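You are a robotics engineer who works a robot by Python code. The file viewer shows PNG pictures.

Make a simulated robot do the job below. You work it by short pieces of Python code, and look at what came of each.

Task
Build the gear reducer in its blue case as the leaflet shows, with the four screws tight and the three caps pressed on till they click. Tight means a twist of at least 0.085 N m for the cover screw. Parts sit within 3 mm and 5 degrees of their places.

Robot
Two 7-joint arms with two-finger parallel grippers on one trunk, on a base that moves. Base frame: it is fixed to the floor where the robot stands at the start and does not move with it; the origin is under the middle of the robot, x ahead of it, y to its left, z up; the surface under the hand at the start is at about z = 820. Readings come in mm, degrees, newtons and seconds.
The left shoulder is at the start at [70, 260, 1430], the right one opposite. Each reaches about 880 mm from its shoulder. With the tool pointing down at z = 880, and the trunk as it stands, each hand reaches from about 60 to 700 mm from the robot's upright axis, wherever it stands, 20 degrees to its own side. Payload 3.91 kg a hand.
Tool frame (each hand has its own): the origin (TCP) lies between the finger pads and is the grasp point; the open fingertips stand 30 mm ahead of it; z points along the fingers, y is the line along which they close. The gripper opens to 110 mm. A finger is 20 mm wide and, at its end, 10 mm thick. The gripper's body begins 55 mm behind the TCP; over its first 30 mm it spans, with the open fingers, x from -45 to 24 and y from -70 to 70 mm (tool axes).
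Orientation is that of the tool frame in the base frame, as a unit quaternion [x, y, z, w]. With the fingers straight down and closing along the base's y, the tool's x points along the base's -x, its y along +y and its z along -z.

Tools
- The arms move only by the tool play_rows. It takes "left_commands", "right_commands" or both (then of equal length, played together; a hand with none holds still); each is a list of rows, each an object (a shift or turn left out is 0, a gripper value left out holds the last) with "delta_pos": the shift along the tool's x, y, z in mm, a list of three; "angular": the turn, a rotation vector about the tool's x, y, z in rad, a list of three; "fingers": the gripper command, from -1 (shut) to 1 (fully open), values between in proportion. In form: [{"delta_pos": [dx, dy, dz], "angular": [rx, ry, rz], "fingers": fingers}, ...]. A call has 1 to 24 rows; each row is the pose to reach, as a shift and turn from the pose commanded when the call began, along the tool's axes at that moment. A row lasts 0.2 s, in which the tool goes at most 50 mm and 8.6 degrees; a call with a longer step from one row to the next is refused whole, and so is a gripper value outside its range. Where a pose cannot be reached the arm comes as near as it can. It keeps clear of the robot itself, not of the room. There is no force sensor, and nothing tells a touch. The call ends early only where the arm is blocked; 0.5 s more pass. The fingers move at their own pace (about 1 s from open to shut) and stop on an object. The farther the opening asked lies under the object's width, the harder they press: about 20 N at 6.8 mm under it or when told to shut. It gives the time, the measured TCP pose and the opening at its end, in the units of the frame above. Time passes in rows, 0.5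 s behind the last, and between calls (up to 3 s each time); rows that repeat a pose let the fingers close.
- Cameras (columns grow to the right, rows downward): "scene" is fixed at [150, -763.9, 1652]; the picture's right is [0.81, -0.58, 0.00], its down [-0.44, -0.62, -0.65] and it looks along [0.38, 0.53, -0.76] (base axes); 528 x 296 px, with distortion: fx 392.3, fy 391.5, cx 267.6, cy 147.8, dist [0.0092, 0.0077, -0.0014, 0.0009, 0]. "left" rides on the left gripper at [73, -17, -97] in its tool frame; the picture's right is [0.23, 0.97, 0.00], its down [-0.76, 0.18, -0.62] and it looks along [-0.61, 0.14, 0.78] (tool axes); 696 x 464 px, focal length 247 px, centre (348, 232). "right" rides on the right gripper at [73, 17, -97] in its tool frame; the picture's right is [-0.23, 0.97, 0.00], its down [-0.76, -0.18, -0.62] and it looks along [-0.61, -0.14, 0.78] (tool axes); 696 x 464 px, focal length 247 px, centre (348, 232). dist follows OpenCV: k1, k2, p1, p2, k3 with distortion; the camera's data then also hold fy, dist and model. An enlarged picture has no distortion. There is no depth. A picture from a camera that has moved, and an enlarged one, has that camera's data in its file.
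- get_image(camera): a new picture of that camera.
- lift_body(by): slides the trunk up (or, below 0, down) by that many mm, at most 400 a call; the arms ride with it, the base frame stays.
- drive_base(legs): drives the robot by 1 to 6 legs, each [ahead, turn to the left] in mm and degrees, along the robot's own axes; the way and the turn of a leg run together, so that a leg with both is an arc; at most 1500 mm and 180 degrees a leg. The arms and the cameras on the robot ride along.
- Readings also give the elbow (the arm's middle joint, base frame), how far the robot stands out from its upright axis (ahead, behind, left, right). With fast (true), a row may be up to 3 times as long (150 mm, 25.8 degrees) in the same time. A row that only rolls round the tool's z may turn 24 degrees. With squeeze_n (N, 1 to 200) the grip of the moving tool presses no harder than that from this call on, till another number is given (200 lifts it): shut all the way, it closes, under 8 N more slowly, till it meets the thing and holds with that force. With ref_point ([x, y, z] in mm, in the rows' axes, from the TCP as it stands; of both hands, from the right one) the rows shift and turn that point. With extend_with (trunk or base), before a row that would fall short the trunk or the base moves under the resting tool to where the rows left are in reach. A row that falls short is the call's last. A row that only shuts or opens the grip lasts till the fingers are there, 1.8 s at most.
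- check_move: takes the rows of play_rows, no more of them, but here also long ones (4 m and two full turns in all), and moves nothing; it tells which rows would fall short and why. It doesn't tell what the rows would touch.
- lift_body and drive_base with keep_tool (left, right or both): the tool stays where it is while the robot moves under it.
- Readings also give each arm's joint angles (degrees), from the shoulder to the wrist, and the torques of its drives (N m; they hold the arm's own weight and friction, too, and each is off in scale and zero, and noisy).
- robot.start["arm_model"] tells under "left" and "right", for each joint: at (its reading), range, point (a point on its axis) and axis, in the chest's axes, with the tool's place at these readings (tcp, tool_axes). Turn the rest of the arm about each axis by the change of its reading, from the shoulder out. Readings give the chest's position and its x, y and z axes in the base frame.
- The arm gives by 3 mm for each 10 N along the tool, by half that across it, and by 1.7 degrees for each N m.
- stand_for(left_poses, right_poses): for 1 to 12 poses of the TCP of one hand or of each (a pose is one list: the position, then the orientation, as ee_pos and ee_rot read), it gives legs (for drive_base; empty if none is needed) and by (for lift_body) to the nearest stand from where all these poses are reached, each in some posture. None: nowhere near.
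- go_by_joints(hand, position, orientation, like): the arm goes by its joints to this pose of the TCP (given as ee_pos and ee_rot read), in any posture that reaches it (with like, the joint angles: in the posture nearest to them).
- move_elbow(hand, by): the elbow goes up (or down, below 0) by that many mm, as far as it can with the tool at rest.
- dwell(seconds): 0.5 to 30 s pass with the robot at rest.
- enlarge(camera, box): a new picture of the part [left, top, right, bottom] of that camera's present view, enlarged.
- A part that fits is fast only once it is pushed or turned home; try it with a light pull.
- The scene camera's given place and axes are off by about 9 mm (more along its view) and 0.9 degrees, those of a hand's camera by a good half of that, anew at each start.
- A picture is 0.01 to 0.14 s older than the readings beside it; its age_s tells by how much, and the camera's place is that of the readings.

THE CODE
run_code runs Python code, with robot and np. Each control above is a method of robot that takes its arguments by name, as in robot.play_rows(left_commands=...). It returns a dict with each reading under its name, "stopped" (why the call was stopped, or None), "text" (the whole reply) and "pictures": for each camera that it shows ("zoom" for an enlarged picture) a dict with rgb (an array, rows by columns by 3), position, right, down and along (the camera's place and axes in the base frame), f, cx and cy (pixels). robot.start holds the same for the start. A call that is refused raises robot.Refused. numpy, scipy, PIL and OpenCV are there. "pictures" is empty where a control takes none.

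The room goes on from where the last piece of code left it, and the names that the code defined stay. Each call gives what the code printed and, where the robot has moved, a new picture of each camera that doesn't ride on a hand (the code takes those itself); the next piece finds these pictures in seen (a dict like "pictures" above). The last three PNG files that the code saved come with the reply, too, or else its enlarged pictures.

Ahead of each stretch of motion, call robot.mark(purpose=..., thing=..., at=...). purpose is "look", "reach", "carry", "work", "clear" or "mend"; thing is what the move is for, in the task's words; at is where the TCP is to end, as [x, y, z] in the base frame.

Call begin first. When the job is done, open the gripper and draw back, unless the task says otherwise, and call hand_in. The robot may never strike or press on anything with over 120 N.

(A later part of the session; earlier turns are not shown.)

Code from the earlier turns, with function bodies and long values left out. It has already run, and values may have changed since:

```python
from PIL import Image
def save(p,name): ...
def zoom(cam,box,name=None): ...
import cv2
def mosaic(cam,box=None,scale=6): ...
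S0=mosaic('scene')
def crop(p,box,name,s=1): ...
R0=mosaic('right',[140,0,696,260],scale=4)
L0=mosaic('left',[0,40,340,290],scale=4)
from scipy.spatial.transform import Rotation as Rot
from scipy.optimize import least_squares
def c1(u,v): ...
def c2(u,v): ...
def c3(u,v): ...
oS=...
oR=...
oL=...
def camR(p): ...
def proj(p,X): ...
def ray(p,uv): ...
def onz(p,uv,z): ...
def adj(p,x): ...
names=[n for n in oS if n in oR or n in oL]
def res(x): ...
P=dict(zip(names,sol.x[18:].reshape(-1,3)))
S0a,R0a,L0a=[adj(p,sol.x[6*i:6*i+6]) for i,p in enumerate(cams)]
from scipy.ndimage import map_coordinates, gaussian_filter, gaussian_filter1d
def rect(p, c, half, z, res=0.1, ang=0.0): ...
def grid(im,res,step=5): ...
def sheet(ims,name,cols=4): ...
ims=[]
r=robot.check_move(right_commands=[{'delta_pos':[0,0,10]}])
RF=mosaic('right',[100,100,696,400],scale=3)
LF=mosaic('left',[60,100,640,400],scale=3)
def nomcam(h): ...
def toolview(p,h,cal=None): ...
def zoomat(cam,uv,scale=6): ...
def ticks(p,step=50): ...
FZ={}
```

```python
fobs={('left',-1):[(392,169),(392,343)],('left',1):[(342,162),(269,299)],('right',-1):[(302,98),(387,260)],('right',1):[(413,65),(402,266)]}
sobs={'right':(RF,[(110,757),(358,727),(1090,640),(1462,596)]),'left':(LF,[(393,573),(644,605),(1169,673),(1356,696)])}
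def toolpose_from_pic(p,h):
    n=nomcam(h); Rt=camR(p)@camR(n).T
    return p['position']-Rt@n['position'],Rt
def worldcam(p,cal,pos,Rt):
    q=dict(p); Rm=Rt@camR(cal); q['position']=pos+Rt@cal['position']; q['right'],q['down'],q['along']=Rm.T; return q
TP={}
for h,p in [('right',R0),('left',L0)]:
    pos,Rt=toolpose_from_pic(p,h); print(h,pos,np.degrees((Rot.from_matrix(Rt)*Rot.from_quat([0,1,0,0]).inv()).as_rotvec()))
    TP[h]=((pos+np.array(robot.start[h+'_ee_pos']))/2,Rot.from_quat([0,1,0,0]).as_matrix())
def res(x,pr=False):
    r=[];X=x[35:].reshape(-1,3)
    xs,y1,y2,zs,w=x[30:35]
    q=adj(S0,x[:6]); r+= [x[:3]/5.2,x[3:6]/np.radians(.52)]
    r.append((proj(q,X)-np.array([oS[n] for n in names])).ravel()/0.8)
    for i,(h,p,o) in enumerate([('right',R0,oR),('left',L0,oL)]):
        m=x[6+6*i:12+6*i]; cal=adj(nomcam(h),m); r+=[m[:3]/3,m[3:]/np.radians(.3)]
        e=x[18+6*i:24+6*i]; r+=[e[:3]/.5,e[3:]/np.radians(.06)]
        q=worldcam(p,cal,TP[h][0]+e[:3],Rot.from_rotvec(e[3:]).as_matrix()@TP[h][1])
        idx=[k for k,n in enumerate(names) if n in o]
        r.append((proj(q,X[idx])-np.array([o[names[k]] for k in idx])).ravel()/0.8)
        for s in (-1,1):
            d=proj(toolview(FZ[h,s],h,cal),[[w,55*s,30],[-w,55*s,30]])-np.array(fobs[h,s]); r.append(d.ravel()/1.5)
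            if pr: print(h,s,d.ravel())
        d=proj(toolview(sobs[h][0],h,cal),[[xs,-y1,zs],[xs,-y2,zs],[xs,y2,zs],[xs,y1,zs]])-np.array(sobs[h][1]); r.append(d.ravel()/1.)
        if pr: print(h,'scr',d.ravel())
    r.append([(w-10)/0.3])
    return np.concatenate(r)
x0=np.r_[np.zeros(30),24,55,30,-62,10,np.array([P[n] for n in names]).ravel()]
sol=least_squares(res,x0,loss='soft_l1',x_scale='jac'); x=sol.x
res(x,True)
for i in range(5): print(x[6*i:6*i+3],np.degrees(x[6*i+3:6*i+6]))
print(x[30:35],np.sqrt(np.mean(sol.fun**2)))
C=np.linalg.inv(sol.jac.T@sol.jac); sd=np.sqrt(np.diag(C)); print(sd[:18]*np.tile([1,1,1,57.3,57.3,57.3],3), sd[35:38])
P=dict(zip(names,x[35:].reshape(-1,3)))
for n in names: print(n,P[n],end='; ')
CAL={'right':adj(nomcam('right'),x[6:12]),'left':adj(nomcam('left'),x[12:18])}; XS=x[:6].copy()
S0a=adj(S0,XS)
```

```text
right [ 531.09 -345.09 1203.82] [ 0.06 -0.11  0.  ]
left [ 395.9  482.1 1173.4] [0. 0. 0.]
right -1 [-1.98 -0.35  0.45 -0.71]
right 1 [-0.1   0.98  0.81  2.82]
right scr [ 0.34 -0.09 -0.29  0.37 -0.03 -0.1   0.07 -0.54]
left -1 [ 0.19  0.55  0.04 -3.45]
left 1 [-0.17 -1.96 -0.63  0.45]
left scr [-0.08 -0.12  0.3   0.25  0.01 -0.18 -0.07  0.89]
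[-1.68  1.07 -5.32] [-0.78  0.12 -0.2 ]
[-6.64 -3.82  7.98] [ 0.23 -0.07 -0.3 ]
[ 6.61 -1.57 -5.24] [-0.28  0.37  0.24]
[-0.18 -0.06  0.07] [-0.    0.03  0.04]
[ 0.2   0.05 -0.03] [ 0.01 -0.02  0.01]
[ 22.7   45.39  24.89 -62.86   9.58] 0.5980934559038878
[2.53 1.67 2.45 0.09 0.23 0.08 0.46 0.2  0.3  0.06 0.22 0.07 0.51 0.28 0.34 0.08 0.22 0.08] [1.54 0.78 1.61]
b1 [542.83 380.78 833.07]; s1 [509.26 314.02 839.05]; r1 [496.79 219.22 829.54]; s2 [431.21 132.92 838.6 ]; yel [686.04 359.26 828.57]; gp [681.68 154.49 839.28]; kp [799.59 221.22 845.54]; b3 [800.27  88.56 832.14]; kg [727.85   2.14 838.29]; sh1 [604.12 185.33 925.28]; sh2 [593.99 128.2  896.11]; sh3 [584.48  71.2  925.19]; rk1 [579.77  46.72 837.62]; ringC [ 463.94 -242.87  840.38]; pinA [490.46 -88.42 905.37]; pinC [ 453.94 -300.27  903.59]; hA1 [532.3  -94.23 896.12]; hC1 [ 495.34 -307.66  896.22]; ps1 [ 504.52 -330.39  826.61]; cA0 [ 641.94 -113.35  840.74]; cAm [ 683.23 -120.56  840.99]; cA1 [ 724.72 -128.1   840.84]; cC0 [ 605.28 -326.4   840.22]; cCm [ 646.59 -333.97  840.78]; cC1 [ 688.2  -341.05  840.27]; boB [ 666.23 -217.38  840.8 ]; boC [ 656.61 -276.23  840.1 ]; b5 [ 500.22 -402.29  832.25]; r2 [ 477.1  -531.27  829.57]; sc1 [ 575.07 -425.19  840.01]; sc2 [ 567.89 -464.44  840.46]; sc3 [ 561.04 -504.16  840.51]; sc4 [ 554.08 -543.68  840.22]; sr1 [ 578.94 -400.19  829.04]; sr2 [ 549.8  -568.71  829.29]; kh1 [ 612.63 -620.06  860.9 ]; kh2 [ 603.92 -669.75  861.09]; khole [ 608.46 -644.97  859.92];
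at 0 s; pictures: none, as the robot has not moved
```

```python
def chan(im,kind):
    f=im.astype(np.float32)
    if kind=='orange': return (f[...,0]-f[...,2])[...,None]
    if kind=='red': return (f[...,0]-0.5*f[...,1]-0.5*f[...,2])[...,None]
    if kind=='gray': return f.mean(-1)[...,None]
    return f
def findcircle(p,c,radii,kind='rgb',search=4.0,res=None,band=None,arc=None,ret=False,z=None):
    # radii: list of (r,sign): sign +1 = channel rises outward, -1 = falls, 0 = any
    c=np.array(c,float); rmax=max(r for r,s in radii)
    if res is None: res=0.1 if rmax>6 else 0.05
    half=rmax+search+2
    im=rect(p,c,half,c[2],res); g=chan(im,kind)
    pix=np.linalg.norm(c-p['position'])/p['f']
    sg=max(1.0,0.6*pix/res)
    gx=gaussian_filter(g,(sg,sg,0),order=(0,1,0)); gy=gaussian_filter(g,(sg,sg,0),order=(1,0,0))
    n=im.shape[0]; c0=half/res
    th=np.linspace(0,2*np.pi,120,endpoint=False)
    if arc is not None:  # world azimuth range kept, degrees
        az=np.degrees(np.arctan2(-np.cos(th),-np.sin(th))); th=th[((az-arc[0])%360)<=(arc[1]-arc[0])]
    ct,st=np.cos(th),np.sin(th)
    def rg(xs,ys,s,ct_,st_):
        v=np.stack([map_coordinates(gx[...,k],[ys,xs],order=1)*ct_+map_coordinates(gy[...,k],[ys,xs],order=1)*st_ for k in range(g.shape[2])],-1)
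        return np.linalg.norm(v,axis=-1) if s==0 else np.maximum(s*v.sum(-1),0)
    d=np.arange(-search,search+1e-6,max(0.2,res*2))/res
    DX,DY=np.meshgrid(d,d); sc=0
    for r,s in radii:
        sc=sc+np.sqrt(rg(c0+DX[...,None]+r/res*ct,c0+DY[...,None]+r/res*st,s,ct,st)).mean(-1)
    k=np.unravel_index(np.argmax(sc),sc.shape); cx,cy=c0+DX[k],c0+DY[k]
    rs=[r/res for r,s in radii]
    if band is None: band=0.7
    for it in range(2):
        pts=[]
        for j,(r,s) in enumerate(radii):
            t=np.arange(-band,band+1e-6,res/2)/res*(1 if it==0 else 0.7)
            rr=rs[j]+t
            v=rg(cx+rr[None]*ct[:,None],cy+rr[None]*st[:,None],s,ct[:,None],st[:,None])
            i=v.argmax(1); ok=(i>0)&(i<len(t)-1); vm=v.max(1); ok&=vm>0.25*np.percentile(vm,75)
            pts.append(np.c_[cx+rr[i]*ct,cy+rr[i]*st,np.full(len(th),j)][ok])
        pts=np.vstack(pts)
        if len(pts)<15: return None
        f=lambda x:np.hypot(pts[:,0]-x[0],pts[:,1]-x[1])-x[2:][pts[:,2].astype(int)]
        so=least_squares(f,np.r_[cx,cy,rs],loss='cauchy',f_scale=0.1/res)
        cx,cy=so.x[:2]; rs=list(so.x[2:])
    e=np.abs(so.fun)*res; q=(e<max(0.15,0.5*pix)).sum()/(len(th)*len(radii))
    X=np.array([c[0]-(cy-c0)*res,c[1]-(cx-c0)*res,c[2]])
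    out=dict(X=X,r=np.array(rs)*res,q=q,uv=proj(p,X))
    if ret:
        im=im.copy()
        for a in pts: cv2.circle(im,(int(a[0]),int(a[1])),1,(0,255,0),-1)
        cv2.drawMarker(im,(int(cx),int(cy)),(255,0,255),0,12); out['im']=cv2.resize(im,(300,300))
    return out
BRG=dict(radii=[(12.9,-1),(8.9,1)],kind='orange')
HOLE=dict(radii=[(3.2,1)],kind='gray',band=0.6)
FEAT={}
for n in ['b1','b2','b3','b4','b5','b6']: FEAT[n]=BRG
for n in ['hA0','hA1','hC0','hC1','cA0','cA1','cC0','cC1']: FEAT[n]=HOLE
for n in ['cAm','cCm']: FEAT[n]=dict(radii=[(3.5,1)],kind='gray',band=0.6)
for n in ['pinA','pinC']: FEAT[n]=dict(radii=[(2.1,-1)],kind='gray',band=0.5)
for n in ['sh1','sh2','sh3']: FEAT[n]=dict(radii=[(4.5,-1)],kind='gray',band=0.6)
for n in ['sr1','sr2','kh1','kh2','rk1']: FEAT[n]=dict(radii=[(4.0,1)],kind='gray',band=0.6)
for n in ['ringA','ringB','ringC']: FEAT[n]=dict(radii=[(20.1,-1)],kind='red',band=0.7)
for n in ['boA','boB','boC']: FEAT[n]=dict(radii=[(16.4,0)],kind='rgb',band=0.7)
for n in ['ringA','ringB','ringC']: FEAT[n]=dict(radii=[(20.1,-1)],kind='gray',band=0.7)
for n,z in dict(b2=832.5,b6=832.3,hA0=896.2,hC0=896.2,ringA=840.4,ringB=840.4,boA=840.6,ps0=826.6).items(): P[n]=onz(S0a,oS[n],z)
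VIEWS=[dict(h='scene',pic=S0,obs={}),dict(h='right',pic=R0,pos=TP['right'][0],R=TP['right'][1],obs={}),dict(h='left',pic=L0,pos=TP['left'][0],R=TP['left'][1],obs={})]
def vcam(v,pic=None):
    pic=v['pic'] if pic is None else pic
    if v['h']=='scene': return adj(pic,XS)
    e=v.get('e',np.zeros(6))
    return worldcam(pic,CAL[v['h']],v['pos']+e[:3],Rot.from_rotvec(e[3:]).as_matrix()@v['R'])
P['b4']=onz(vcam(VIEWS[1]),oR['b4'],832.4)
ims=[]
for v,o in zip(VIEWS,[oS,oR,oL]):
    q=vcam(v)
    for n in o:
        if n in FEAT:
            f=findcircle(q,P[n],search=2.5,ret=True,**FEAT[n])
            if f is None: print(v['h'],n,None); continue
            print(v['h'],n,f['X']-P[n],f['r'],round(f['q'],2))
            cv2.putText(f['im'],v['h'][0]+' '+n,(5,20),0,0.7,(255,255,0),2); ims.append(cv2.resize(f['im'],(180,180)))
            if f['q']>0.5: v['obs'][n]=f['uv']
sheet(ims,'a.png',10)
```

```text
scene b1 [0.19 0.59 0.  ] [12.87  9.06] 0.96
scene b2 [-0.22  0.17  0.  ] [12.82  9.08] 0.97
scene b3 [0.46 0.83 0.  ] [12.68  9.05] 0.62
scene sh1 [0.08 0.62 0.  ] [4.57] 1.0
scene sh2 [0.28 0.73 0.  ] [4.53] 1.0
scene sh3 [0.   0.58 0.  ] [4.5] 1.0
scene rk1 [-0.12 -0.16  0.  ] [4.46] 0.78
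scene ringA [0.5  1.71 0.  ] [20.07] 0.98
scene ringB [0.71 1.35 0.  ] [20.08] 0.98
scene ringC [0.37 1.13 0.  ] [20.14] 0.69
scene pinA [-0.16  0.56  0.  ] [2.1] 1.0
scene pinC [0.2  0.47 0.  ] [2.13] 1.0
scene hA0 [-0.01  0.35  0.  ] [2.97] 1.0
scene hA1 [-0.01  0.2   0.  ] [2.95] 1.0
scene hC0 [-0.09  0.16  0.  ] [2.98] 1.0
scene hC1 [0.05 0.22 0.  ] [2.99] 1.0
scene cA0 [-0.09  0.18  0.  ] [3.34] 1.0
scene cAm [-0.13 -0.13  0.  ] [3.74] 1.0
scene cA1 [-0.16  0.17  0.  ] [3.34] 1.0
scene cC0 [0.01 0.18 0.  ] [3.37] 1.0
scene cCm [-0.14  0.14  0.  ] [3.78] 1.0
scene cC1 [0.05 0.25 0.  ] [3.36] 1.0
scene boA [-0.15  0.34  0.  ] [16.37] 0.82
scene boB [0.27 0.08 0.  ] [16.37] 1.0
scene boC [0.09 0.09 0.  ] [16.38] 1.0
scene b5 [ 0.41 -0.12  0.  ] [12.87  9.09] 1.0
scene b6 [-0.07  0.16  0.  ] [12.87  9.14] 1.0
scene sr1 [0.62 0.01 0.  ] [3.89] 0.53
scene sr2 [0.5  0.25 0.  ] [3.94] 0.57
scene kh1 [0.26 0.03 0.  ] [4.03] 0.56
scene kh2 [-0.27  0.12  0.  ] [4.51] 1.0
right pinC [0.45 0.01 0.  ] [2.16] 1.0
right pinA [0.94 0.69 0.  ] [2.13] 1.0
right hC1 [0.51 0.08 0.  ] [2.98] 1.0
right hA1 [0.62 0.01 0.  ] [2.93] 1.0
right b5 [ 0.76 -0.36  0.  ] [12.8   9.18] 1.0
right sr1 [ 0.29 -0.26  0.  ] [4.4] 0.82
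right sr2 [0.31 0.33 0.  ] [4.34] 0.92
right cC0 [ 0.29 -0.26  0.  ] [3.29] 1.0
right cCm [0.26 0.09 0.  ] [3.67] 1.0
right cC1 [ 0.34 -0.08  0.  ] [3.24] 1.0
right cA0 [0.47 0.04 0.  ] [3.28] 0.92
right cAm [ 0.48 -0.12  0.  ] [3.68] 0.94
right kh1 [-0.07 -0.08  0.  ] [4.4] 1.0
right kh2 [0.02 0.28 0.  ] [4.42] 1.0
right rk1 [ 0.82 -0.19  0.  ] [4.43] 1.0
right sh3 [0.68 0.34 0.  ] [4.55] 0.8
right b3 [1.29 0.54 0.  ] [12.76  9.14] 1.0
right b4 [0.59 0.5  0.  ] [12.69  9.19] 1.0
right ringC [0.3  0.13 0.  ] [20.12] 0.82
right boC [ 0.41 -0.27  0.  ] [16.34] 1.0
right boB [0.8  0.03 0.  ] [16.31] 1.0
left b1 [ 0.64 -0.78  0.  ] [12.77  9.11] 1.0
left sh3 [-0.25 -0.48  0.  ] [4.52] 0.98
left sh2 [ 0.18 -0.43  0.  ] [4.53] 1.0
left sh1 [-0.1  -0.32  0.  ] [4.53] 1.0
left rk1 [ 0.01 -0.54  0.  ] [4.4] 0.89
left b3 [ 0.54 -1.04  0.  ] [12.7   9.16] 0.83
left cA0 [-0.27 -0.67  0.  ] [3.14] 0.72
left cAm [-0.45 -0.35  0.  ] [3.59] 1.0
left cA1 [-0.51 -0.14  0.  ] [3.2] 1.0
at 0 s; pictures: a.png
```

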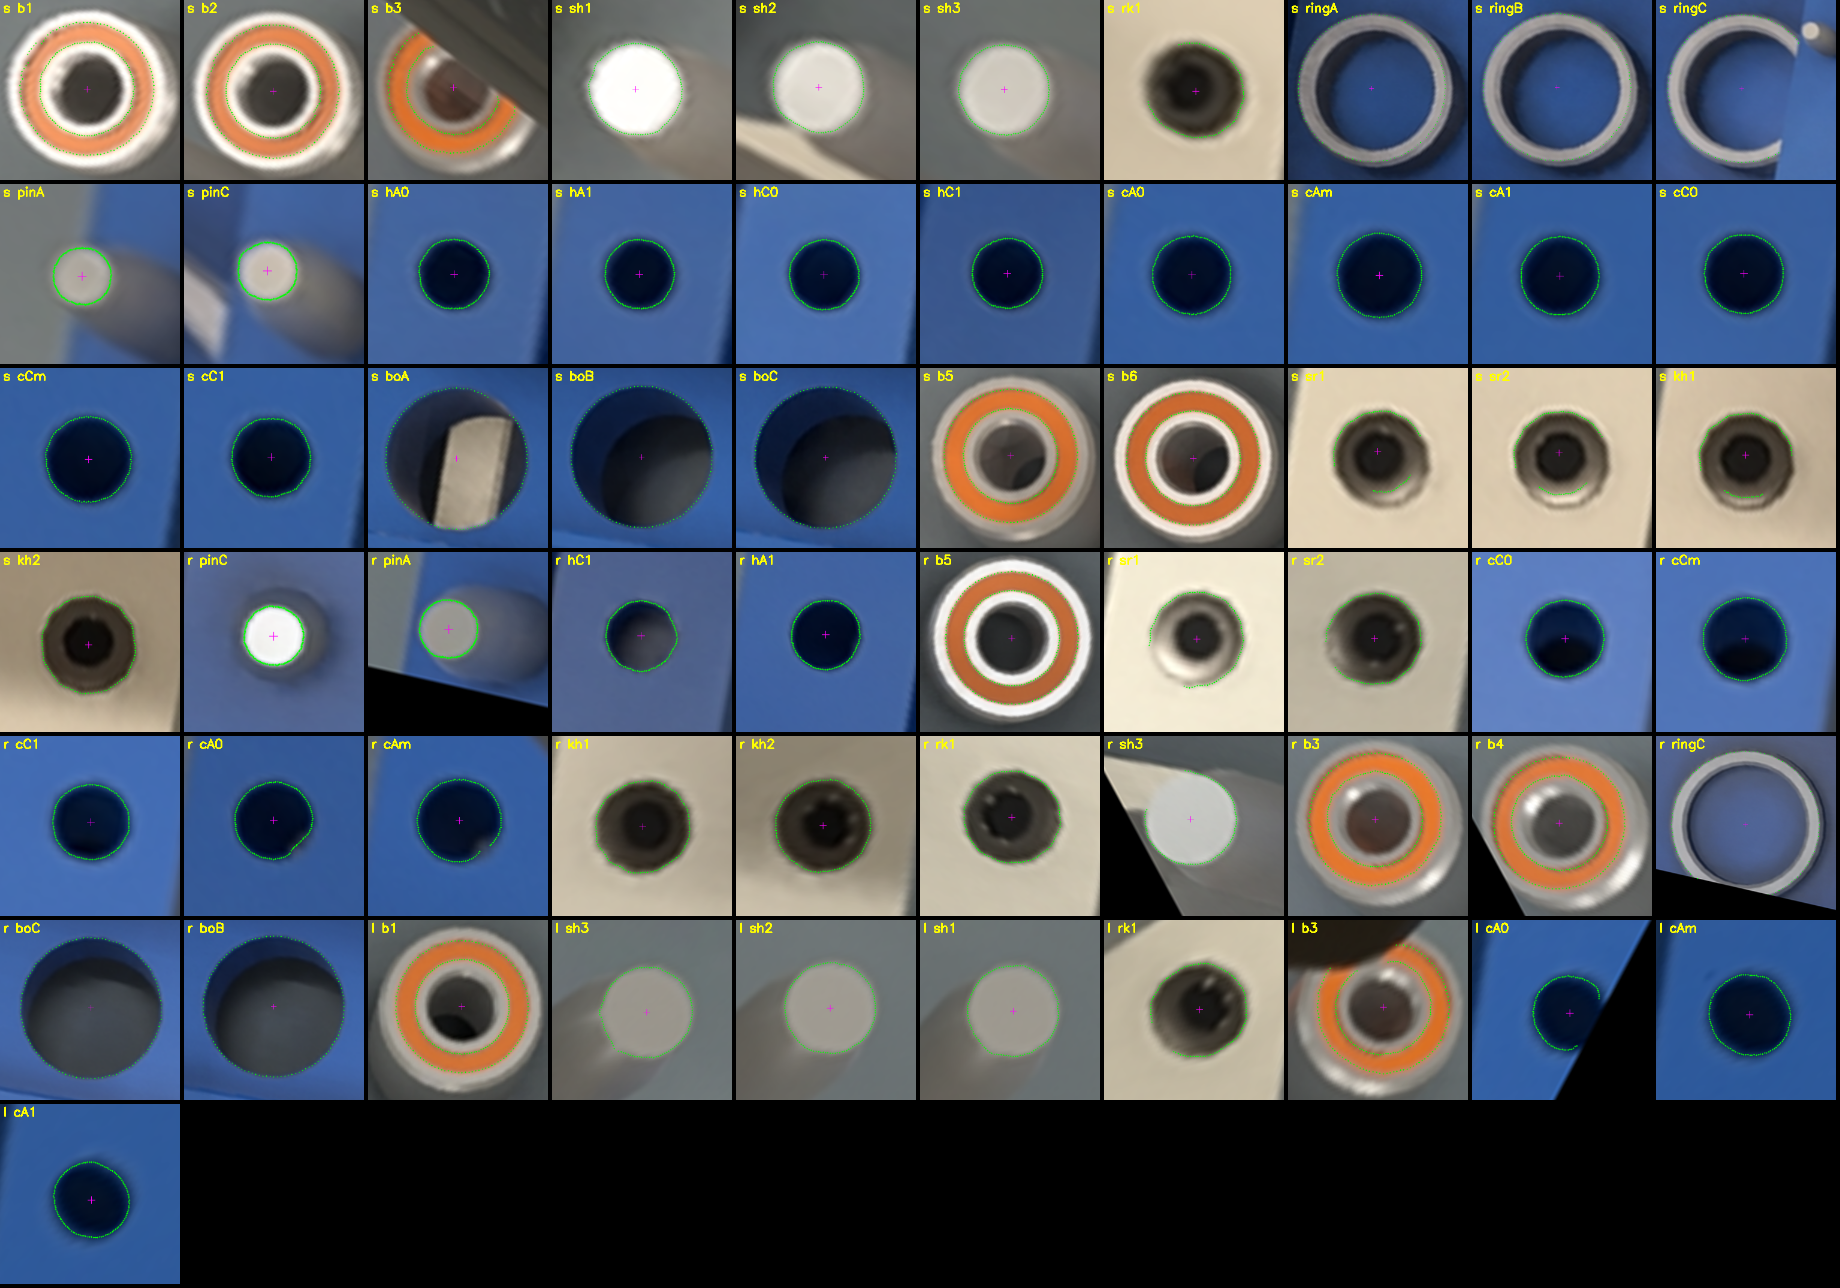

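```python
for n in ['sr1','sr2','kh1','kh2','rk1']: FEAT[n]=dict(radii=[(4.42,1)],kind='gray',band=0.5)
for n in ['b1','b2','b3','b4','b5','b6']: FEAT[n]=dict(radii=[(12.82,-1),(9.12,1)],kind='orange')
for n in ['hA0','hA1','hC0','hC1']: FEAT[n]=dict(radii=[(2.97,1)],kind='gray',band=0.5)
for n in ['cA0','cA1','cC0','cC1']: FEAT[n]=dict(radii=[(3.32,1)],kind='gray',band=0.5)
for n in ['cAm','cCm']: FEAT[n]=dict(radii=[(3.72,1)],kind='gray',band=0.5)
for n in ['sr1','sr2','kh1']: VIEWS[0]['obs'].pop(n,None)
for v in VIEWS:
    q=vcam(v); v['obs']={n:(np.array([(uv[0]-q['cx'])/q['f'],(uv[1]-q['cy'])/q['f']]),0.35/q['f']) for n,uv in v['obs'].items()}
for n,v in [('b3',0),('cA0',2),('ringC',0)]: VIEWS[v]['obs'][n]=(VIEWS[v]['obs'][n][0],VIEWS[v]['obs'][n][1]*3)
ZG=[['b1','b2','b3','b4','b5','b6'],['hA0','hA1','hC0','hC1'],['cA0','cAm','cA1','cC0','cCm','cC1','boA','boB','boC'],['ringA','ringB','ringC'],['pinA','pinC'],['sh1','sh3'],['sr1','sr2'],['kh1','kh2']]
GX=x[30:35].copy(); XM={'right':x[6:12].copy(),'left':x[12:18].copy()}
FING=[(h,FZ[h,s],np.array([[1,55*s,30],[-1,55*s,30]]),np.array(fobs[h,s],float)) for h,s in FZ]
EXTRA=[]
def BA(pr=True,sp=0.5,sa=0.06):
    global XS,GX
    ns=sorted({n for v in VIEWS for n in v['obs']}); ix={n:i for i,n in enumerate(ns)}
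    hv=[v for v in VIEWS if v['h']!='scene']
    o1=23; o2=o1+6*len(hv)
    x0=np.r_[XS,XM['right'],XM['left'],GX,np.concatenate([v.get('e',np.zeros(6)) for v in hv]),np.array([P[n] for n in ns]).ravel()]
    pre=[]
    for v in VIEWS:
        k=list(v['obs']); pre.append((np.array([ix[n] for n in k],int),np.array([v['obs'][n][0] for n in k]).reshape(-1,2),np.array([v['obs'][n][1] for n in k])))
    RN={h:camR(nomcam(h)) for h in XM}; PN={h:nomcam(h)['position'] for h in XM}; RS=camR(S0)
    def res(x,det=None):
        X=x[o2:].reshape(-1,3); xs,y1,y2,zs,w=x[18:23]
        r=[x[:3]/5.2,x[3:6]/np.radians(.52),[(w-10)/0.4]]
        cal={}
        for i,h in enumerate(['right','left']):
            m=x[6+6*i:12+6*i]; cal[h]=(PN[h]+m[:3],Rot.from_rotvec(m[3:]).as_matrix()@RN[h]); r+=[m[:3]/5,m[3:]/np.radians(.4)]
            p=sobs[h][0]; c=(np.array([[xs,-y1,zs],[xs,-y2,zs],[xs,y2,zs],[xs,y1,zs]])-cal[h][0])@cal[h][1]
            r.append((c[:,:2]/c[:,2:]*p['f']+[p['cx'],p['cy']]-np.array(sobs[h][1])).ravel()/1.)
        for h,p,Y,uv in FING:
            c=(Y*[w,1,1]-cal[h][0])@cal[h][1]; d=c[:,:2]/c[:,2:]*p['f']+[p['cx'],p['cy']]-uv; r.append(d.ravel()/2.5)
        j=0
        for v,(idx,uv,sg) in zip(VIEWS,pre):
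            if v['h']=='scene': cp=S0['position']+x[:3]; cR=Rot.from_rotvec(x[3:6]).as_matrix()@RS
            else:
                e=x[o1+6*j:o1+6*j+6]; j+=1; r+=[e[:3]/v.get('sp',sp),e[3:]/np.radians(v.get('sa',sa))]
                Rt=Rot.from_rotvec(e[3:]).as_matrix()@v['R']; cp=v['pos']+e[:3]+Rt@cal[v['h']][0]; cR=Rt@cal[v['h']][1]
            if len(idx):
                c=(X[idx]-cp)@cR; d=(c[:,:2]/c[:,2:]-uv); r.append((d/sg[:,None]).ravel())
                if det is not None: det.append((v,[ns[i] for i in idx],np.linalg.norm(d,axis=1)*c[:,2]))
        for g in ZG:
            g=[ix[n] for n in g if n in ix]
            if len(g)>1: z=X[g,2]; r.append((z-z.mean())/0.05)
        r.append(((X-x0[o2:].reshape(-1,3))/30).ravel())
        for fn in EXTRA: r.append(np.atleast_1d(fn(lambda n:X[ix[n]])))
        return np.concatenate(r)
    so=least_squares(res,x0,loss='soft_l1',x_scale='jac',max_nfev=40); x=so.x
    XS=x[:6].copy(); XM['right']=x[6:12].copy(); XM['left']=x[12:18].copy(); GX=x[18:23].copy()
    for h in XM: CAL[h]=adj(nomcam(h),XM[h])
    for j,v in enumerate(hv): v['e']=x[o1+6*j:o1+6*j+6].copy()
    for n in ns: P[n]=x[o2+3*ix[n]:o2+3*ix[n]+3].copy()
    if pr:
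        sd=np.sqrt(np.diag(np.linalg.inv(so.jac.T@so.jac))); k=np.array([1,1,1,57.3,57.3,57.3])
        for i,n in enumerate(['scene','right','left']): print(n,x[6*i:6*i+6]*k,'+-',sd[6*i:6*i+6]*k)
        det=[]; res(x,det)
        for v,nn,d in det[-4:]: print(v['h'],v.get('e',np.zeros(6))*k,'n',len(d),'rms mm %.2f'%np.sqrt(np.mean(d**2)),'worst',nn[d.argmax()],'%.2f'%d.max())
        if 'ringB' in ix: print('ringB',P['ringB'],'+-',sd[o2+3*ix['ringB']:o2+3*ix['ringB']+3])
BA()
for n in ['b1','b2','b3','b4','b5','b6','hA0','hA1','hC0','hC1','pinA','pinC','ringA','ringB','ringC','boA','boB','boC','sh1','sh2','sh3']: print(n,P[n],end='; ')
```

```text
scene [-1.33  1.69 -7.85 -0.76 -0.01 -0.18] +- [1.47 0.98 1.6  0.06 0.08 0.06]
right [-6.4  -3.86  8.08  0.24 -0.18 -0.33] +- [0.23 0.18 0.26 0.05 0.09 0.07]
left [ 6.8  -1.51 -5.15 -0.25  0.3   0.23] +- [0.25 0.27 0.25 0.08 0.09 0.08]
scene [0. 0. 0. 0. 0. 0.] n 28 rms mm 0.05 worst b3 0.20
right [-0.16 -0.07 -0.13 -0.01  0.    0.02] n 21 rms mm 0.02 worst kh2 0.05
left [ 0.17  0.06  0.16 -0.02 -0.    0.02] n 9 rms mm 0.04 worst cA0 0.08
ringB [ 474.79 -184.34  843.03] +- [0.79 0.86 1.49]
b1 [543.88 379.92 833.65]; b2 [657.95 244.9  833.65]; b3 [800.82  88.02 833.65]; b4 [860.65 296.52 833.65]; b5 [ 501.35 -402.64  833.65]; b6 [ 361.4  -415.27  833.65]; hA0 [450.12 -80.67 896.97]; hA1 [532.89 -94.98 896.97]; hC0 [ 413.19 -293.6   896.97]; hC1 [ 496.1  -307.82  896.97]; pinA [491.55 -87.74 904.85]; pinC [ 454.72 -300.61  904.86]; ringA [ 484.96 -125.29  843.03]; ringB [ 474.79 -184.34  843.03]; ringC [ 464.6  -243.53  843.03]; boA [ 677.19 -158.56  841.85]; boB [ 666.96 -217.67  841.85]; boC [ 656.74 -276.8   841.85]; sh1 [604.67 184.86 925.81]; sh2 [594.75 127.73 896.81]; sh3 [584.89  70.61 925.83];
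at 0 s; pictures: none, as the robot has not moved
```

```python
S0a=vcam(VIEWS[0])
im=Image.fromarray(S0['rgb']).resize((1584,888)); im.save('a.png')
for n,uv in [('corner',c1(22,266)),('edge',(232*6,290*6)),('gg left rim',c1(1442,300)),('gg low',c1(1545,365)),('leaf bl',(321*6,109*6)),('leaf br',(416*6,219*6))]: print(n,onz(S0a,uv,818 if 'gg' not in n else 829))
def RY(psi): return Rot.from_euler('z',psi,degrees=True).as_matrix()@np.diag([-1.,1,-1])
def pose7(p,psi): return [float(a) for a in p]+[float(a) for a in Rot.from_matrix(RY(psi)).as_quat()]
Lp=[pose7([861,297,856],-60),pose7([905,30,860],-90),pose7([800,88,856],-90),pose7([465,-243,880],-100),pose7([465,-243,1020],-100),pose7([432,132,860],-90)]
Rp=[pose7([361,-415,856],80),pose7([608,-645,940],80),pose7([608,-645,1000],80),pose7([665,-227,870],80),pose7([450,-80,1020],80),pose7([413,-293,1020],80)]
print(robot.stand_for(left_poses=Lp,right_poses=Rp)['text'])
print(robot.stand_for(left_poses=Lp)['text'])
print(robot.stand_for(right_poses=Rp)['text'])
```

```text
corner [434.33 454.11 818.  ]
edge [ 268.24 -480.62  818.  ]
gg left rim [892.12  82.72 829.  ]
gg low [898.98  25.37 829.  ]
leaf bl [ 776.67 -179.33  818.  ]
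leaf br [ 716.46 -594.47  818.  ]
legs: [[225.0, 0.0], [0.0, -30.0]]
by: -100.0
legs: [[0.0, -14.0], [309.2, 0.0], [0.0, -16.0]]
by: -100.0
legs: [[0.0, -63.4], [167.7, 0.0], [0.0, 63.4]]
by: -200.0
at 0 s; pictures: scene, a.png
```

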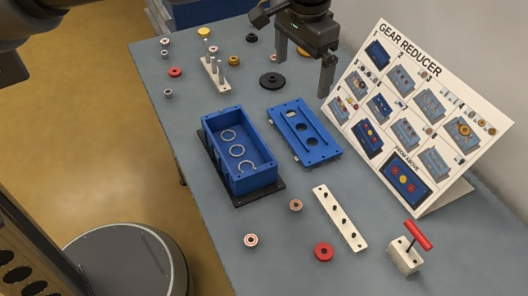

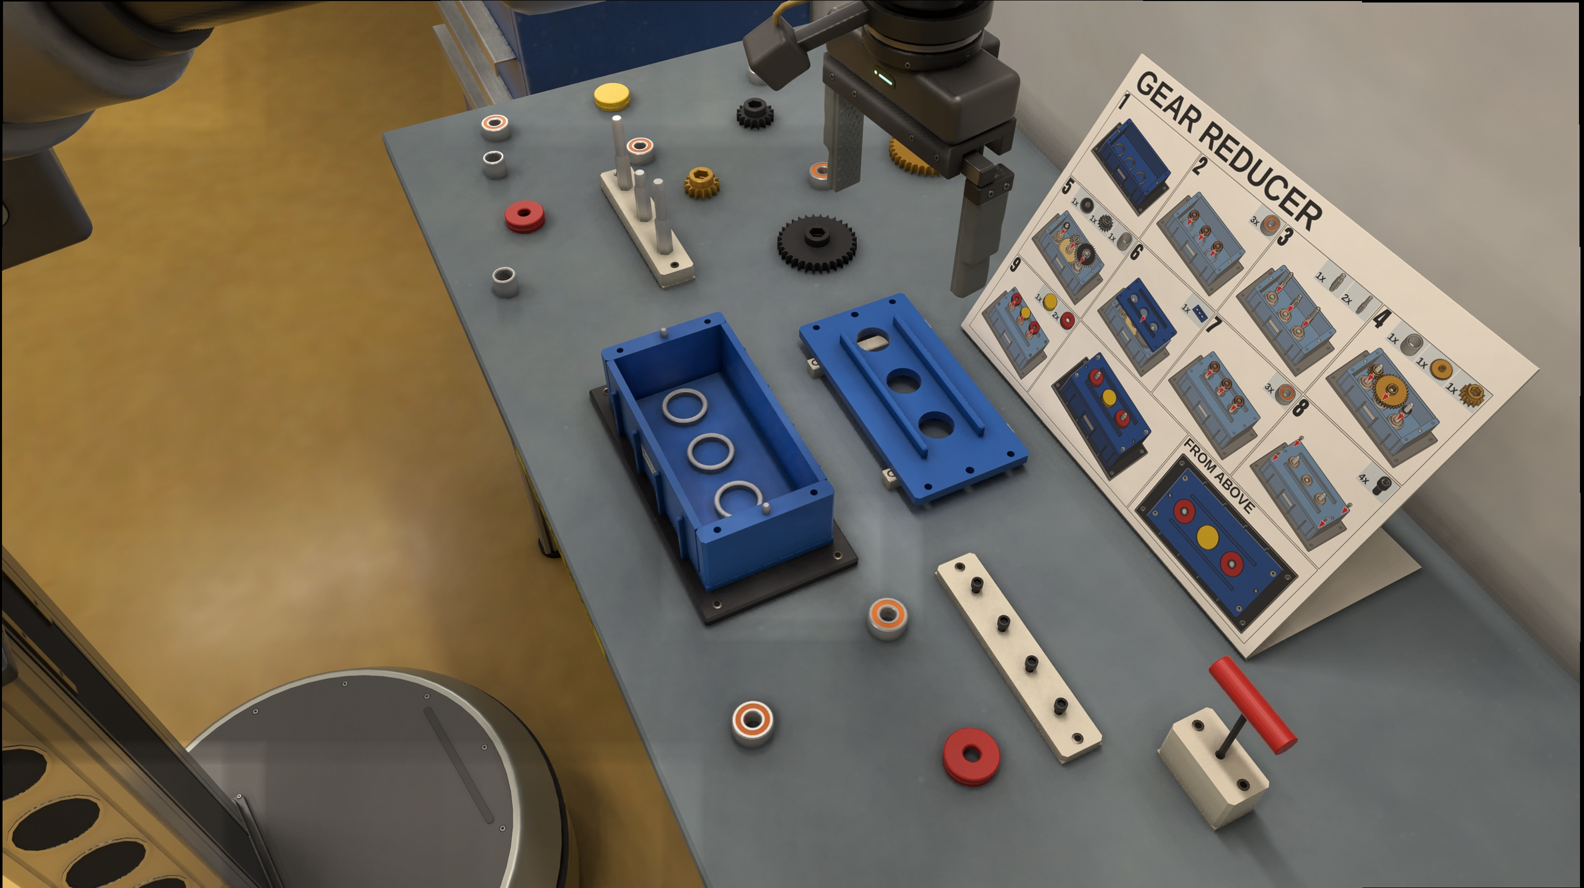

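```python
crop(S0,(900,700,1500,1776),'a.png',1)
AM=robot.start['arm_model']
def FK(h,q,allp=False):
    m=AM[h]; Rm=np.eye(3); t=np.zeros(3); pts=[]; axs=[]
    for i in range(7):
        a=np.array(m['axis'][i]); p=np.array(m['point'][i])
        pts.append(Rm@p+t); axs.append(Rm@a)
        Ri=Rot.from_rotvec(a/np.linalg.norm(a)*np.radians(q[i]-m['at'][i])).as_matrix()
        t=t+Rm@(p-Ri@p); Rm=Rm@Ri
    tcp=Rm@np.array(m['tcp'])+t; Rt=Rm@np.array(m['tool_axes']).T
    return (tcp,Rt,np.array(pts),np.array(axs)) if allp else (tcp,Rt)
def IK(h,p,Rt,q0,stand=(0,0,0,1430),w=0.02):
    Rb=Rot.from_euler('z',stand[2],degrees=True).as_matrix(); pl=Rb.T@(np.array(p)-[stand[0],stand[1],stand[3]]); Rl=Rb.T@Rt
    rg=np.array(AM[h]['range']); lo=rg[:,0]+3; hi=rg[:,1]-3; mid=rg.mean(1); sp=(hi-lo)/2
    def f(q):
        t,Rq=FK(h,q); return np.r_[t-pl,300*Rot.from_matrix(Rq@Rl.T).as_rotvec(),w*50*((q-mid)/sp)**3]
    so=least_squares(f,np.clip(q0,lo+1,hi-1),bounds=(lo,hi),max_nfev=60)
    return so.x,np.linalg.norm(so.fun[:6])
q0={h:np.array(AM[h]['at']) for h in AM}
tl=dict(b4=([861,297,856],-90),gg=([932,58,860],-90),b3=([800,88,856],-90),C=([465,-243,880],-100),Cup=([465,-243,1020],-100),A=([485,-125,880],-100),s2=([432,132,860],-90))
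tr=dict(b6=([361,-415,856],80),key=([608,-645,940],80),cov=([665,-227,870],80),hA0=([450,-80,1020],80),hC0=([413,-293,1020],80),C=([465,-243,880],80))
for stand in [(250,0,-10,1280),(250,0,0,1280)]:
    print(stand)
    for h,T in [('left',tl),('right',tr)]:
        for n,(p,psi) in T.items():
            qs=q0[h].copy(); qs[6]=40
            q,e=IK(h,p,RY(psi),qs,stand); print(' ',h,n,q.round(0),'%.1f'%e,FK(h,q,True)[2][3].round(0))
```

```text
(250, 0, -10, 1280)
  left b4 [-63. 144.  12. 102. -21.   8.  68.] 94.2 [360. 477. 114.]
  left gg [-63. 144.  33. 106. -29.   6.  76.] 226.4 [363. 469. 121.]
  left b3 [-63. 144.  31. 118. -30.  -0.  81.] 171.6 [363. 470. 120.]
  left C [-63. 144.  52. 141. -29.   2.  97.] 416.6 [364. 463. 129.]
  left Cup [-63. 144.  71. 141. -38.  11. 110.] 364.5 [362. 459. 138.]
  left A [-63. 144.  45. 141. -30.  -1.  93.] 326.2 [364. 465. 126.]
  left s2 [-63. 144.  11. 141. -17.  -9.  81.] 214.3 [359. 478. 114.]
  right b6 [  82.   72. -144.  141.  -43.  -45.   50.] 7.9 [ 201. -614.  -43.]
  right key [  96.   67. -117.   84.  -70.    5.   18.] 0.0 [ 244. -597.    5.]
  right cov [  88.   19. -119.  106.  -62.  -10.   86.] 0.0 [ 436. -356.  -31.]
  right hA0 [ 121.  -20. -115.  141.  -44.   -3.  152.] 26.6 [ 372. -104.  169.]
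  right hC0 [ 116.   28. -144.  141.  -44.   -1.   96.] 120.4 [ 389. -421.  128.]
  right C [  91.    9. -144.  141.  -48.  -37.  116.] 12.5 [ 447. -303.  -16.]
(250, 0, 0, 1280)
  left b4 [-63. 144.  24. 104. -27.   7.  62.] 152.3 [362. 472. 117.]
  left gg [-63. 144.  40. 110. -29.   4.  71.] 299.4 [364. 466. 123.]
  left b3 [-63. 144.  37. 120. -31.  -0.  75.] 233.8 [364. 467. 122.]
  left C [-63. 144.  54. 141. -28.   4.  89.] 457.2 [364. 462. 130.]
  left Cup [-63. 144.  72. 141. -36.  13. 102.] 406.5 [362. 459. 139.]
  left A [-63. 144.  48. 141. -29.   1.  85.] 362.4 [364. 464. 127.]
  left s2 [-63. 144.  18. 141. -21.  -8.  76.] 218.3 [361. 475. 115.]
  right b6 [-63.  93. -13. 141. -21. -47.  29.] 11.8 [  94. -638.  -21.]
  right key [ 83.  85. -98.  90. -75.  -1.  15.] 0.0 [ 132. -635.  -12.]
  right cov [  87.   31. -119.  116.  -63.  -16.   92.] 0.0 [ 405. -434.  -35.]
  right hA0 [ 124.  -20. -121.  141.  -37.   -2.  158.] 55.1 [ 367. -106.  179.]
  right hC0 [ 112.   50. -144.  141.  -52.   -2.   88.] 154.5 [ 318. -538.   73.]
  right C [  85.   21. -144.  141.  -50.  -41.  116.] 40.5 [ 426. -377.  -58.]
at 0 s; pictures: a.png
```

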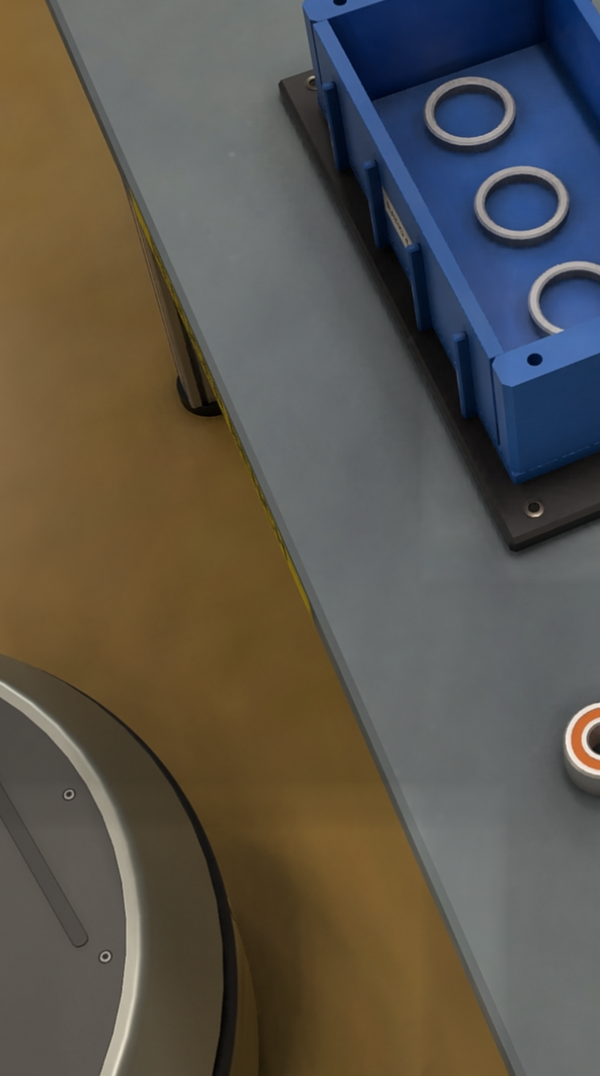

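```python
rng=np.random.default_rng(0)
def sols(h,p,Rt,stand,n=10):
    rg=np.array(AM[h]['range']); out=[]
    for k in range(n):
        q,e=IK(h,p,Rt,rg[:,0]+rng.uniform(.1,.9,7)*(rg[:,1]-rg[:,0]),stand)
        if e<1 and not any(np.abs(q-o).max()<10 for o in out): out.append(q)
    return out
for stand in [(240,0,0,1300)]:
    print(stand)
    for n,(p,psi) in list(tl.items())+[('start',([636,483,1042],0))]:
        for q in sols('left',p,RY(psi),stand): print(' ',n,q.round(0),FK('left',q,True)[2][3].round(0))
print(robot.check_move(left_commands=[{'delta_pos':[-147,-103,280],'angular':[0,0,1.57]},{'delta_pos':[-147,-103,316],'angular':[0,0,1.57]},{'delta_pos':[-88,-608,200],'angular':[0,0,1.74]}])['text'])
```

```text
(240, 0, 0, 1300)
  b4 [  80.   22. -113.   55.  -63.    7.   36.] [423. 376. -75.]
  b4 [  35.    3.    1.   67.    8. -103. -100.] [ 313.  277. -291.]
  b4 [  36.    2.    8.   67.  -15. -103.  -83.] [ 315.  275. -290.]
  b4 [  35.    2.    4.   67.   -2. -103.  -92.] [ 313.  276. -291.]
  b3 [  81.    5. -115.   68.  -63.    1.   65.] [442. 262. -72.]
  s2 [  76.  -10. -138.  140.  -69.  -43.  148.] [ 422.  172. -111.]
  start [-39. 123.  13. 119. -52.   8. 137.] [226. 574. 145.]
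  start [116.   1. 122. 119.  50.   9. 154.] [416. 295. 151.]
left hand would fall short: row 1, 2, 3 (row 1: joint 1, 2 at its end (1 is at the shoulder); short by 181.0 mm and 49.0 degrees; the last pose is in reach with the trunk moved by -50.0 mm; with extend_with the robot looks for a place from which the rows are in reach)
at 0 s; pictures: scene
```

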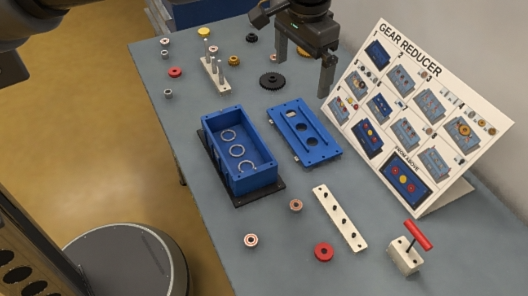

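```python
def rodr(a,th):
    K=np.array([[0,-a[2],a[1]],[a[2],0,-a[0]],[-a[1],a[0],0]])
    return np.eye(3)+np.sin(th)[:,None,None]*K+(1-np.cos(th))[:,None,None]*(K@K)
def FKv(h,Q):
    m=AM[h]; N=len(Q); Rm=np.tile(np.eye(3),(N,1,1)); t=np.zeros((N,3)); pts=[];axs=[]
    for i in range(7):
        a=np.array(m['axis'][i]); a=a/np.linalg.norm(a); p=np.array(m['point'][i])
        pts.append(Rm@p+t); axs.append(Rm@a); Ri=rodr(a,np.radians(Q[:,i]-m['at'][i]))
        t=t+np.einsum('nij,nj->ni',Rm,p-Ri@p); Rm=Rm@Ri
    return Rm@np.array(m['tcp'])+t,Rm@np.array(m['tool_axes']).T,np.stack(pts,1),np.stack(axs,1)
def IKv(h,Pl,Rl,Q0=None,it=120):
    N=len(Pl); rg=np.array(AM[h]['range']); mid=rg.mean(1); sp=(rg[:,1]-rg[:,0])/2
    Q=np.tile([85.,25,-110,95,-55,0,60],(N,1)) if Q0 is None else np.array(Q0,float)
    for k in range(it):
        t,Rq,pts,axs=FKv(h,Q)
        e=np.c_[Pl-t,200*Rot.from_matrix(Rl@Rq.transpose(0,2,1)).as_rotvec()]
        J=np.concatenate([np.cross(axs,t[:,None]-pts),200*axs],2).transpose(0,2,1)
        u=(Q-mid)/sp; g=u**15; Hh=15*u**14+0.01
        lam=30*(1-k/it)**3+0.5
        A=J.transpose(0,2,1)@J+np.einsum('ni,ij->nij',lam*100*Hh/np.radians(sp)**2+30,np.eye(7))
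        b=np.einsum('nji,nj->ni',J,e)-lam*100*g/np.radians(sp)
        d=np.degrees(np.linalg.solve(A,b[...,None])[...,0]); d*=np.minimum(1,10/np.abs(d).max(1))[:,None]
        Q=np.clip(Q+d,rg[:,0],rg[:,1])
    t,Rq,pts,axs=FKv(h,Q); e=np.linalg.norm(np.c_[Pl-t,200*Rot.from_matrix(Rl@Rq.transpose(0,2,1)).as_rotvec()],axis=1)
    mg=np.minimum(Q-rg[:,0],rg[:,1]-Q)[:,:6].min(1)
    return Q,e,mg
xs_=np.arange(50,801,50); ys_=np.arange(-250,751,50)
G=np.array([(x,y) for x in xs_ for y in ys_],float)
for dz in [-570,-480,-400,-300]:
    Q,e,mg=IKv('left',np.c_[G,np.full(len(G),dz)],np.tile(RY(-100),(len(G),1,1)))
    M=np.where(e<3,mg,-1).reshape(len(xs_),len(ys_))
    print('dz',dz); print('    ',' '.join('%4d'%y for y in ys_[::-1]))
    for x,row in list(zip(xs_,M))[::-1]:
        if (row>=0).any(): print('%4d'%x,' '.join('%4d'%m if m>=0 else '   .' for m in row[::-1]))
```

```text
dz -570
      750  700  650  600  550  500  450  400  350  300  250  200  150  100   50    0  -50 -100 -150 -200 -250
 600    .    .    .    .    .    .    4   16   20   23   23   20   16    1    .    .    .    .    .    .    .
 550    .    .    .    .   12   22   27   27   27   26   25   24   24   23   17   10    1    .    .    .    .
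 500    .    .    .   19   29   29   29   28   27   26   25   24   24   23   22   14    8    0    .    .    .
 450    .    .   22   31   31   31   30   29   28   26   25   24   23   22   22   18   11    4    .    .    .
 400    .   21   34   34   34   33   32   30   28   27   25   24   23   22   21   20   13    7    0    .    .
 350   17   37   38   38   37   36   34   31   29   27   25   23   22   21   20   19   13    7    3    .    .
 300   29   43   44   44   43   41   38   34   31   28   25   22   20   19   18   17   13    7    5    .    .
 250   44   50   51   51   49   43   38   34   31   29   25   21   19   17   17   15   11    6    7    0    .
 200   52   58   59   53   45   39   33   29   26   25   25   20   16   15   14   13    8    4    9    2    .
 150   57   63   59   50   42   35   30   26   23   22   22   18   13   12   11   10    5    1   11    3    .
 100   60   62   57   48   40   34   29   24   21   20   20   14    9    8    7    6    2    .   12    4    .
  50   58   57   57   48   40   34   28   24   21   20   19   21    1    2    3    1    .    .   12    4    .
dz -480
      750  700  650  600  550  500  450  400  350  300  250  200  150  100   50    0  -50 -100 -150 -200 -250
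 650    .    .    .    .    .    .    .   12   18   20   20   19   13    .    .    .    .    .    .    .    .
 600    .    .    .    .    8   22   22   22   22   22   21   21   20   19   13    2    .    .    .    .    .
 550    .    .    .   19   23   23   23   23   22   22   22   21   21   20   19   13    2    .    .    .    .
 500    .    4   24   24   24   24   24   23   23   22   21   21   21   20   20   17    9    1    .    .    .
 450    3   25   26   26   26   25   24   23   22   22   21   21   20   20   20   19   12    4    .    .    .
 400   21   27   28   28   27   26   25   24   22   21   20   20   19   19   19   18   12    5    .    .    .
 350   29   30   30   30   29   28   26   24   22   21   19   19   18   18   18   17   11    5    .    .    .
 300   33   35   35   35   33   30   28   24   20   18   18   17   17   17   17   15    9    3    .    .    .
 250   41   42   43   42   35   28   22   17   14   12   11   13   14   15   14   11    6    1    .    .    .
 200   50   52   47   38   30   23   17   13    9    7    6    7   10   12   11    6    2    .    .    .    .
 150   54   52   44   35   27   20   14    9    6    3    2    1    3    7    3    0    .    .    .    .    .
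 100   52   50   42   33   25   19   13    8    4    1    .    .    .    .    .    .    .    .    .    .    .
  50   52   50   42   33   25   18   12    8    4    2    2    .    .    .    .    .    .    .    .    .    .
dz -400
      750  700  650  600  550  500  450  400  350  300  250  200  150  100   50    0  -50 -100 -150 -200 -250
 650    .    .    .    .    .    4   18   17   18   18   18   18   17   16    6    .    .    .    .    .    .
 600    .    .    .    4   17   18   19   19   19   19   19   19   19   18   18    9    .    .    .    .    .
 550    .    .   18   18   19   19   19   19   19   19   19   19   19   19   19   16    7    .    .    .    .
 500    .   19   19   19   19   19   19   19   19   19   19   19   19   19   19   18   11    3    .    .    .
 450   18   19   20   20   19   19   19   19   19   19   19   19   19   19   19   19   12    5    .    .    .
 400   20   20   20   20   19   19   19   18   18   18   18   18   18   19   19   18   12    5    .    .    .
 350   21   21   21   20   20   19   18   18   16   14   13   15   17   18   18   16   10    4    .    .    .
 300   23   23   23   22   21   20   17   11    8    5    5    6    9   13   17   13    7    1    .    .    .
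 250   29   31   31   30   25   17   10    4    0    .    .    .    2    6   13    8    3    .    .    .    .
 200   39   40   38   28   20   12    5    .    .    .    .    .    .    1    5    1    .    .    .    .    .
 150   43   41   34   25   17    9    2    .    .    .    .    .    .    .    .    .    .    .    .    .    .
 100   41   38   33   23   15    7    1    .    .    .    .    .    .    .    .    .    .    .    .    .    .
  50   40   38   32   23   15    7    0    .    .    .    .    .    .    .    .    .    .    .    .    .    .
dz -300
      750  700  650  600  550  500  450  400  350  300  250  200  150  100   50    0  -50 -100 -150 -200 -250
 700    .    .    .    .    .    .    .    .    6   11   13   10    3    .    .    .    .    .    .    .    .
 650    .    .    .    .    .   13   13   14   15   15   16   16   16   16   12    2    .    .    .    .    .
 600    .    .    .   13   13   14   15   15   16   16   17   17   18   18   17   12    2    .    .    .    .
 550    .    .   12   13   13   14   15   15   16   17   17   18   18   19   19   17    9    0    .    .    .
 500    .   11   12   12   13   13   14   15   16   17   17   18   19   19   20   19   12    4    .    .    .
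 450   10   11   11   11   11   12   13   14   15   16   17   18   19   20   20   20   13    6    .    .    .
 400    9    9    8    8    9   10   11   13   14   13   13   14   17   20   21   19   12    6    .    .    .
 350    6    4    3    3    5    7    9    9    5    3    2    4    7   11   17   16   10    4    .    .    .
 300   35   36   36   30   21    1    6    0    .    .    .    .    .    3    9   13    7    1    .    .    .
 250   36   36   34   24   15    7    .    .    .    .    .    .    .    .    2    7    2    .    .    .    .
 200   36   34   30   20   10    2    .    .    .    .    .    .    .    .    .    0    .    .    .    .    .
 150   33   30   27   17    7    .    .    .    .    .    .    .    .    .    .    .    .    .    .    .    .
 100   29   25   23   15    6    .    .    .    .    .    .    .    .    .    .    .    .    .    .    .    .
  50   24   22   21   15    5    .    .    .    .    .    .    .    .    .    .    .    .    .    .    .    .
at 0 s; pictures: none, as the robot has not moved
```

```python
from scipy.interpolate import RegularGridInterpolator as RGI
xs_=np.arange(-50,801,25); ys_=np.arange(-250,851,25); dzs=np.arange(-620,-180,60)
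G=np.array([(x,y) for x in xs_ for y in ys_],float); MM=[]
for dz in dzs:
    Q,e,mg=IKv('left',np.c_[G,np.full(len(G),dz)],np.tile(RY(-100),(len(G),1,1)),it=80)
    MM.append(np.where(e<3,mg,-e/5).reshape(len(xs_),len(ys_)))
RM=RGI((dzs,xs_,ys_),np.array(MM),bounds_error=False,fill_value=-50)
def marg(h,p,st,tz):
    d=np.array(p[:2])-st[...,:2]; a=np.radians(st[...,2]); x=np.cos(a)*d[...,0]+np.sin(a)*d[...,1]; y=-np.sin(a)*d[...,0]+np.cos(a)*d[...,1]
    return RM(np.stack([np.full_like(x,p[2]-tz),x,y if h=='left' else -y],-1))
ST=np.array([(x,y,a) for x in range(0,301,20) for y in range(-400,201,20) for a in range(-60,21,5)],float)
edge=354+ST[:,1]*0.177; ST=ST[ST[:,0]<edge-110]
def task(h,ps,tzs=(1430,1380,1330,1280,1230)):
    return np.max([np.min([marg(h,p,ST,tz) for p in ps],0) for tz in tzs],0)
col=lambda x,y,z0,z1:[(x,y,z0),(x,y,z1)]
caseL=task('left',col(485,-125,875,1020)+col(465,-243,875,1020))
picks=dict(b1=(544,380),b2=(658,245),b3=(801,88),b4=(861,297),s1=(510,314),s2=(432,132),gp=(682,154),gg=(932,58),kp=(800,221),kg=(728,2),r1=(497,219),yel=(686,359))
pm={n:task('left',col(*p,858,920)) for n,p in picks.items()}; pm['sh']=task('left',col(605,185,930,1000)+col(585,71,930,1000))
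tot=np.min([caseL]+list(pm.values()),0)
caseR=task('right',col(450,-80,930,1040)+col(496,-308,930,1040)+col(413,-294,930,1040)+col(533,-95,930,1040))
for k in np.argsort(-tot)[:12]: print(ST[k],'%.0f'%tot[k],'case %.0f R %.0f'%(caseL[k],caseR[k]),{n:int(v[k]) for n,v in pm.items()})
```

```text
[100. 200. -60.] 14 case 20 R -37 {'b1': 20, 'b2': 32, 'b3': 28, 'b4': 39, 's1': 14, 's2': 14, 'gp': 31, 'gg': 15, 'kp': 35, 'kg': 26, 'r1': 14, 'yel': 38, 'sh': 14}
[100. 160. -55.] 14 case 20 R -27 {'b1': 22, 'b2': 33, 'b3': 27, 'b4': 36, 's1': 15, 's2': 13, 'gp': 30, 'gg': 14, 'kp': 33, 'kg': 25, 'r1': 14, 'yel': 40, 'sh': 14}
[120. 160. -50.] 14 case 18 R -7 {'b1': 20, 'b2': 32, 'b3': 26, 'b4': 32, 's1': 14, 's2': 14, 'gp': 27, 'gg': 16, 'kp': 30, 'kg': 24, 'r1': 13, 'yel': 38, 'sh': 14}
[120. 120. -45.] 14 case 17 R -2 {'b1': 22, 'b2': 32, 'b3': 25, 'b4': 30, 's1': 15, 's2': 13, 'gp': 27, 'gg': 13, 'kp': 29, 'kg': 24, 'r1': 14, 'yel': 40, 'sh': 14}
[120. 180. -50.] 14 case 16 R -4 {'b1': 19, 'b2': 31, 'b3': 25, 'b4': 31, 's1': 14, 's2': 16, 'gp': 26, 'gg': 13, 'kp': 29, 'kg': 24, 'r1': 14, 'yel': 37, 'sh': 15}
[100. 180. -60.] 14 case 20 R -38 {'b1': 21, 'b2': 32, 'b3': 28, 'b4': 41, 's1': 15, 's2': 13, 'gp': 33, 'gg': 16, 'kp': 37, 'kg': 26, 'r1': 13, 'yel': 39, 'sh': 13}
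[120. 200. -55.] 13 case 19 R -16 {'b1': 18, 'b2': 31, 'b3': 26, 'b4': 34, 's1': 13, 's2': 15, 'gp': 28, 'gg': 15, 'kp': 31, 'kg': 24, 'r1': 13, 'yel': 35, 'sh': 14}
[100. 120. -50.] 13 case 20 R -20 {'b1': 24, 'b2': 35, 'b3': 27, 'b4': 33, 's1': 17, 's2': 13, 'gp': 29, 'gg': 13, 'kp': 32, 'kg': 25, 'r1': 14, 'yel': 43, 'sh': 15}
[120. 140. -50.] 13 case 19 R -10 {'b1': 21, 'b2': 32, 'b3': 26, 'b4': 33, 's1': 15, 's2': 13, 'gp': 28, 'gg': 16, 'kp': 31, 'kg': 24, 'r1': 13, 'yel': 38, 'sh': 13}
[100. 140. -50.] 13 case 19 R -17 {'b1': 23, 'b2': 35, 'b3': 26, 'b4': 32, 's1': 16, 's2': 14, 'gp': 28, 'gg': 13, 'kp': 31, 'kg': 25, 'r1': 15, 'yel': 42, 'sh': 16}
[140. 140. -45.] 13 case 13 R 4 {'b1': 19, 'b2': 30, 'b3': 25, 'b4': 30, 's1': 13, 's2': 14, 'gp': 26, 'gg': 16, 'kp': 29, 'kg': 24, 'r1': 13, 'yel': 36, 'sh': 12}
[120. 100. -40.] 13 case 14 R 4 {'b1': 23, 'b2': 30, 'b3': 25, 'b4': 28, 's1': 17, 's2': 14, 'gp': 26, 'gg': 12, 'kp': 28, 'kg': 23, 'r1': 15, 'yel': 41, 'sh': 17}
at 0 s; pictures: none, as the robot has not moved
```

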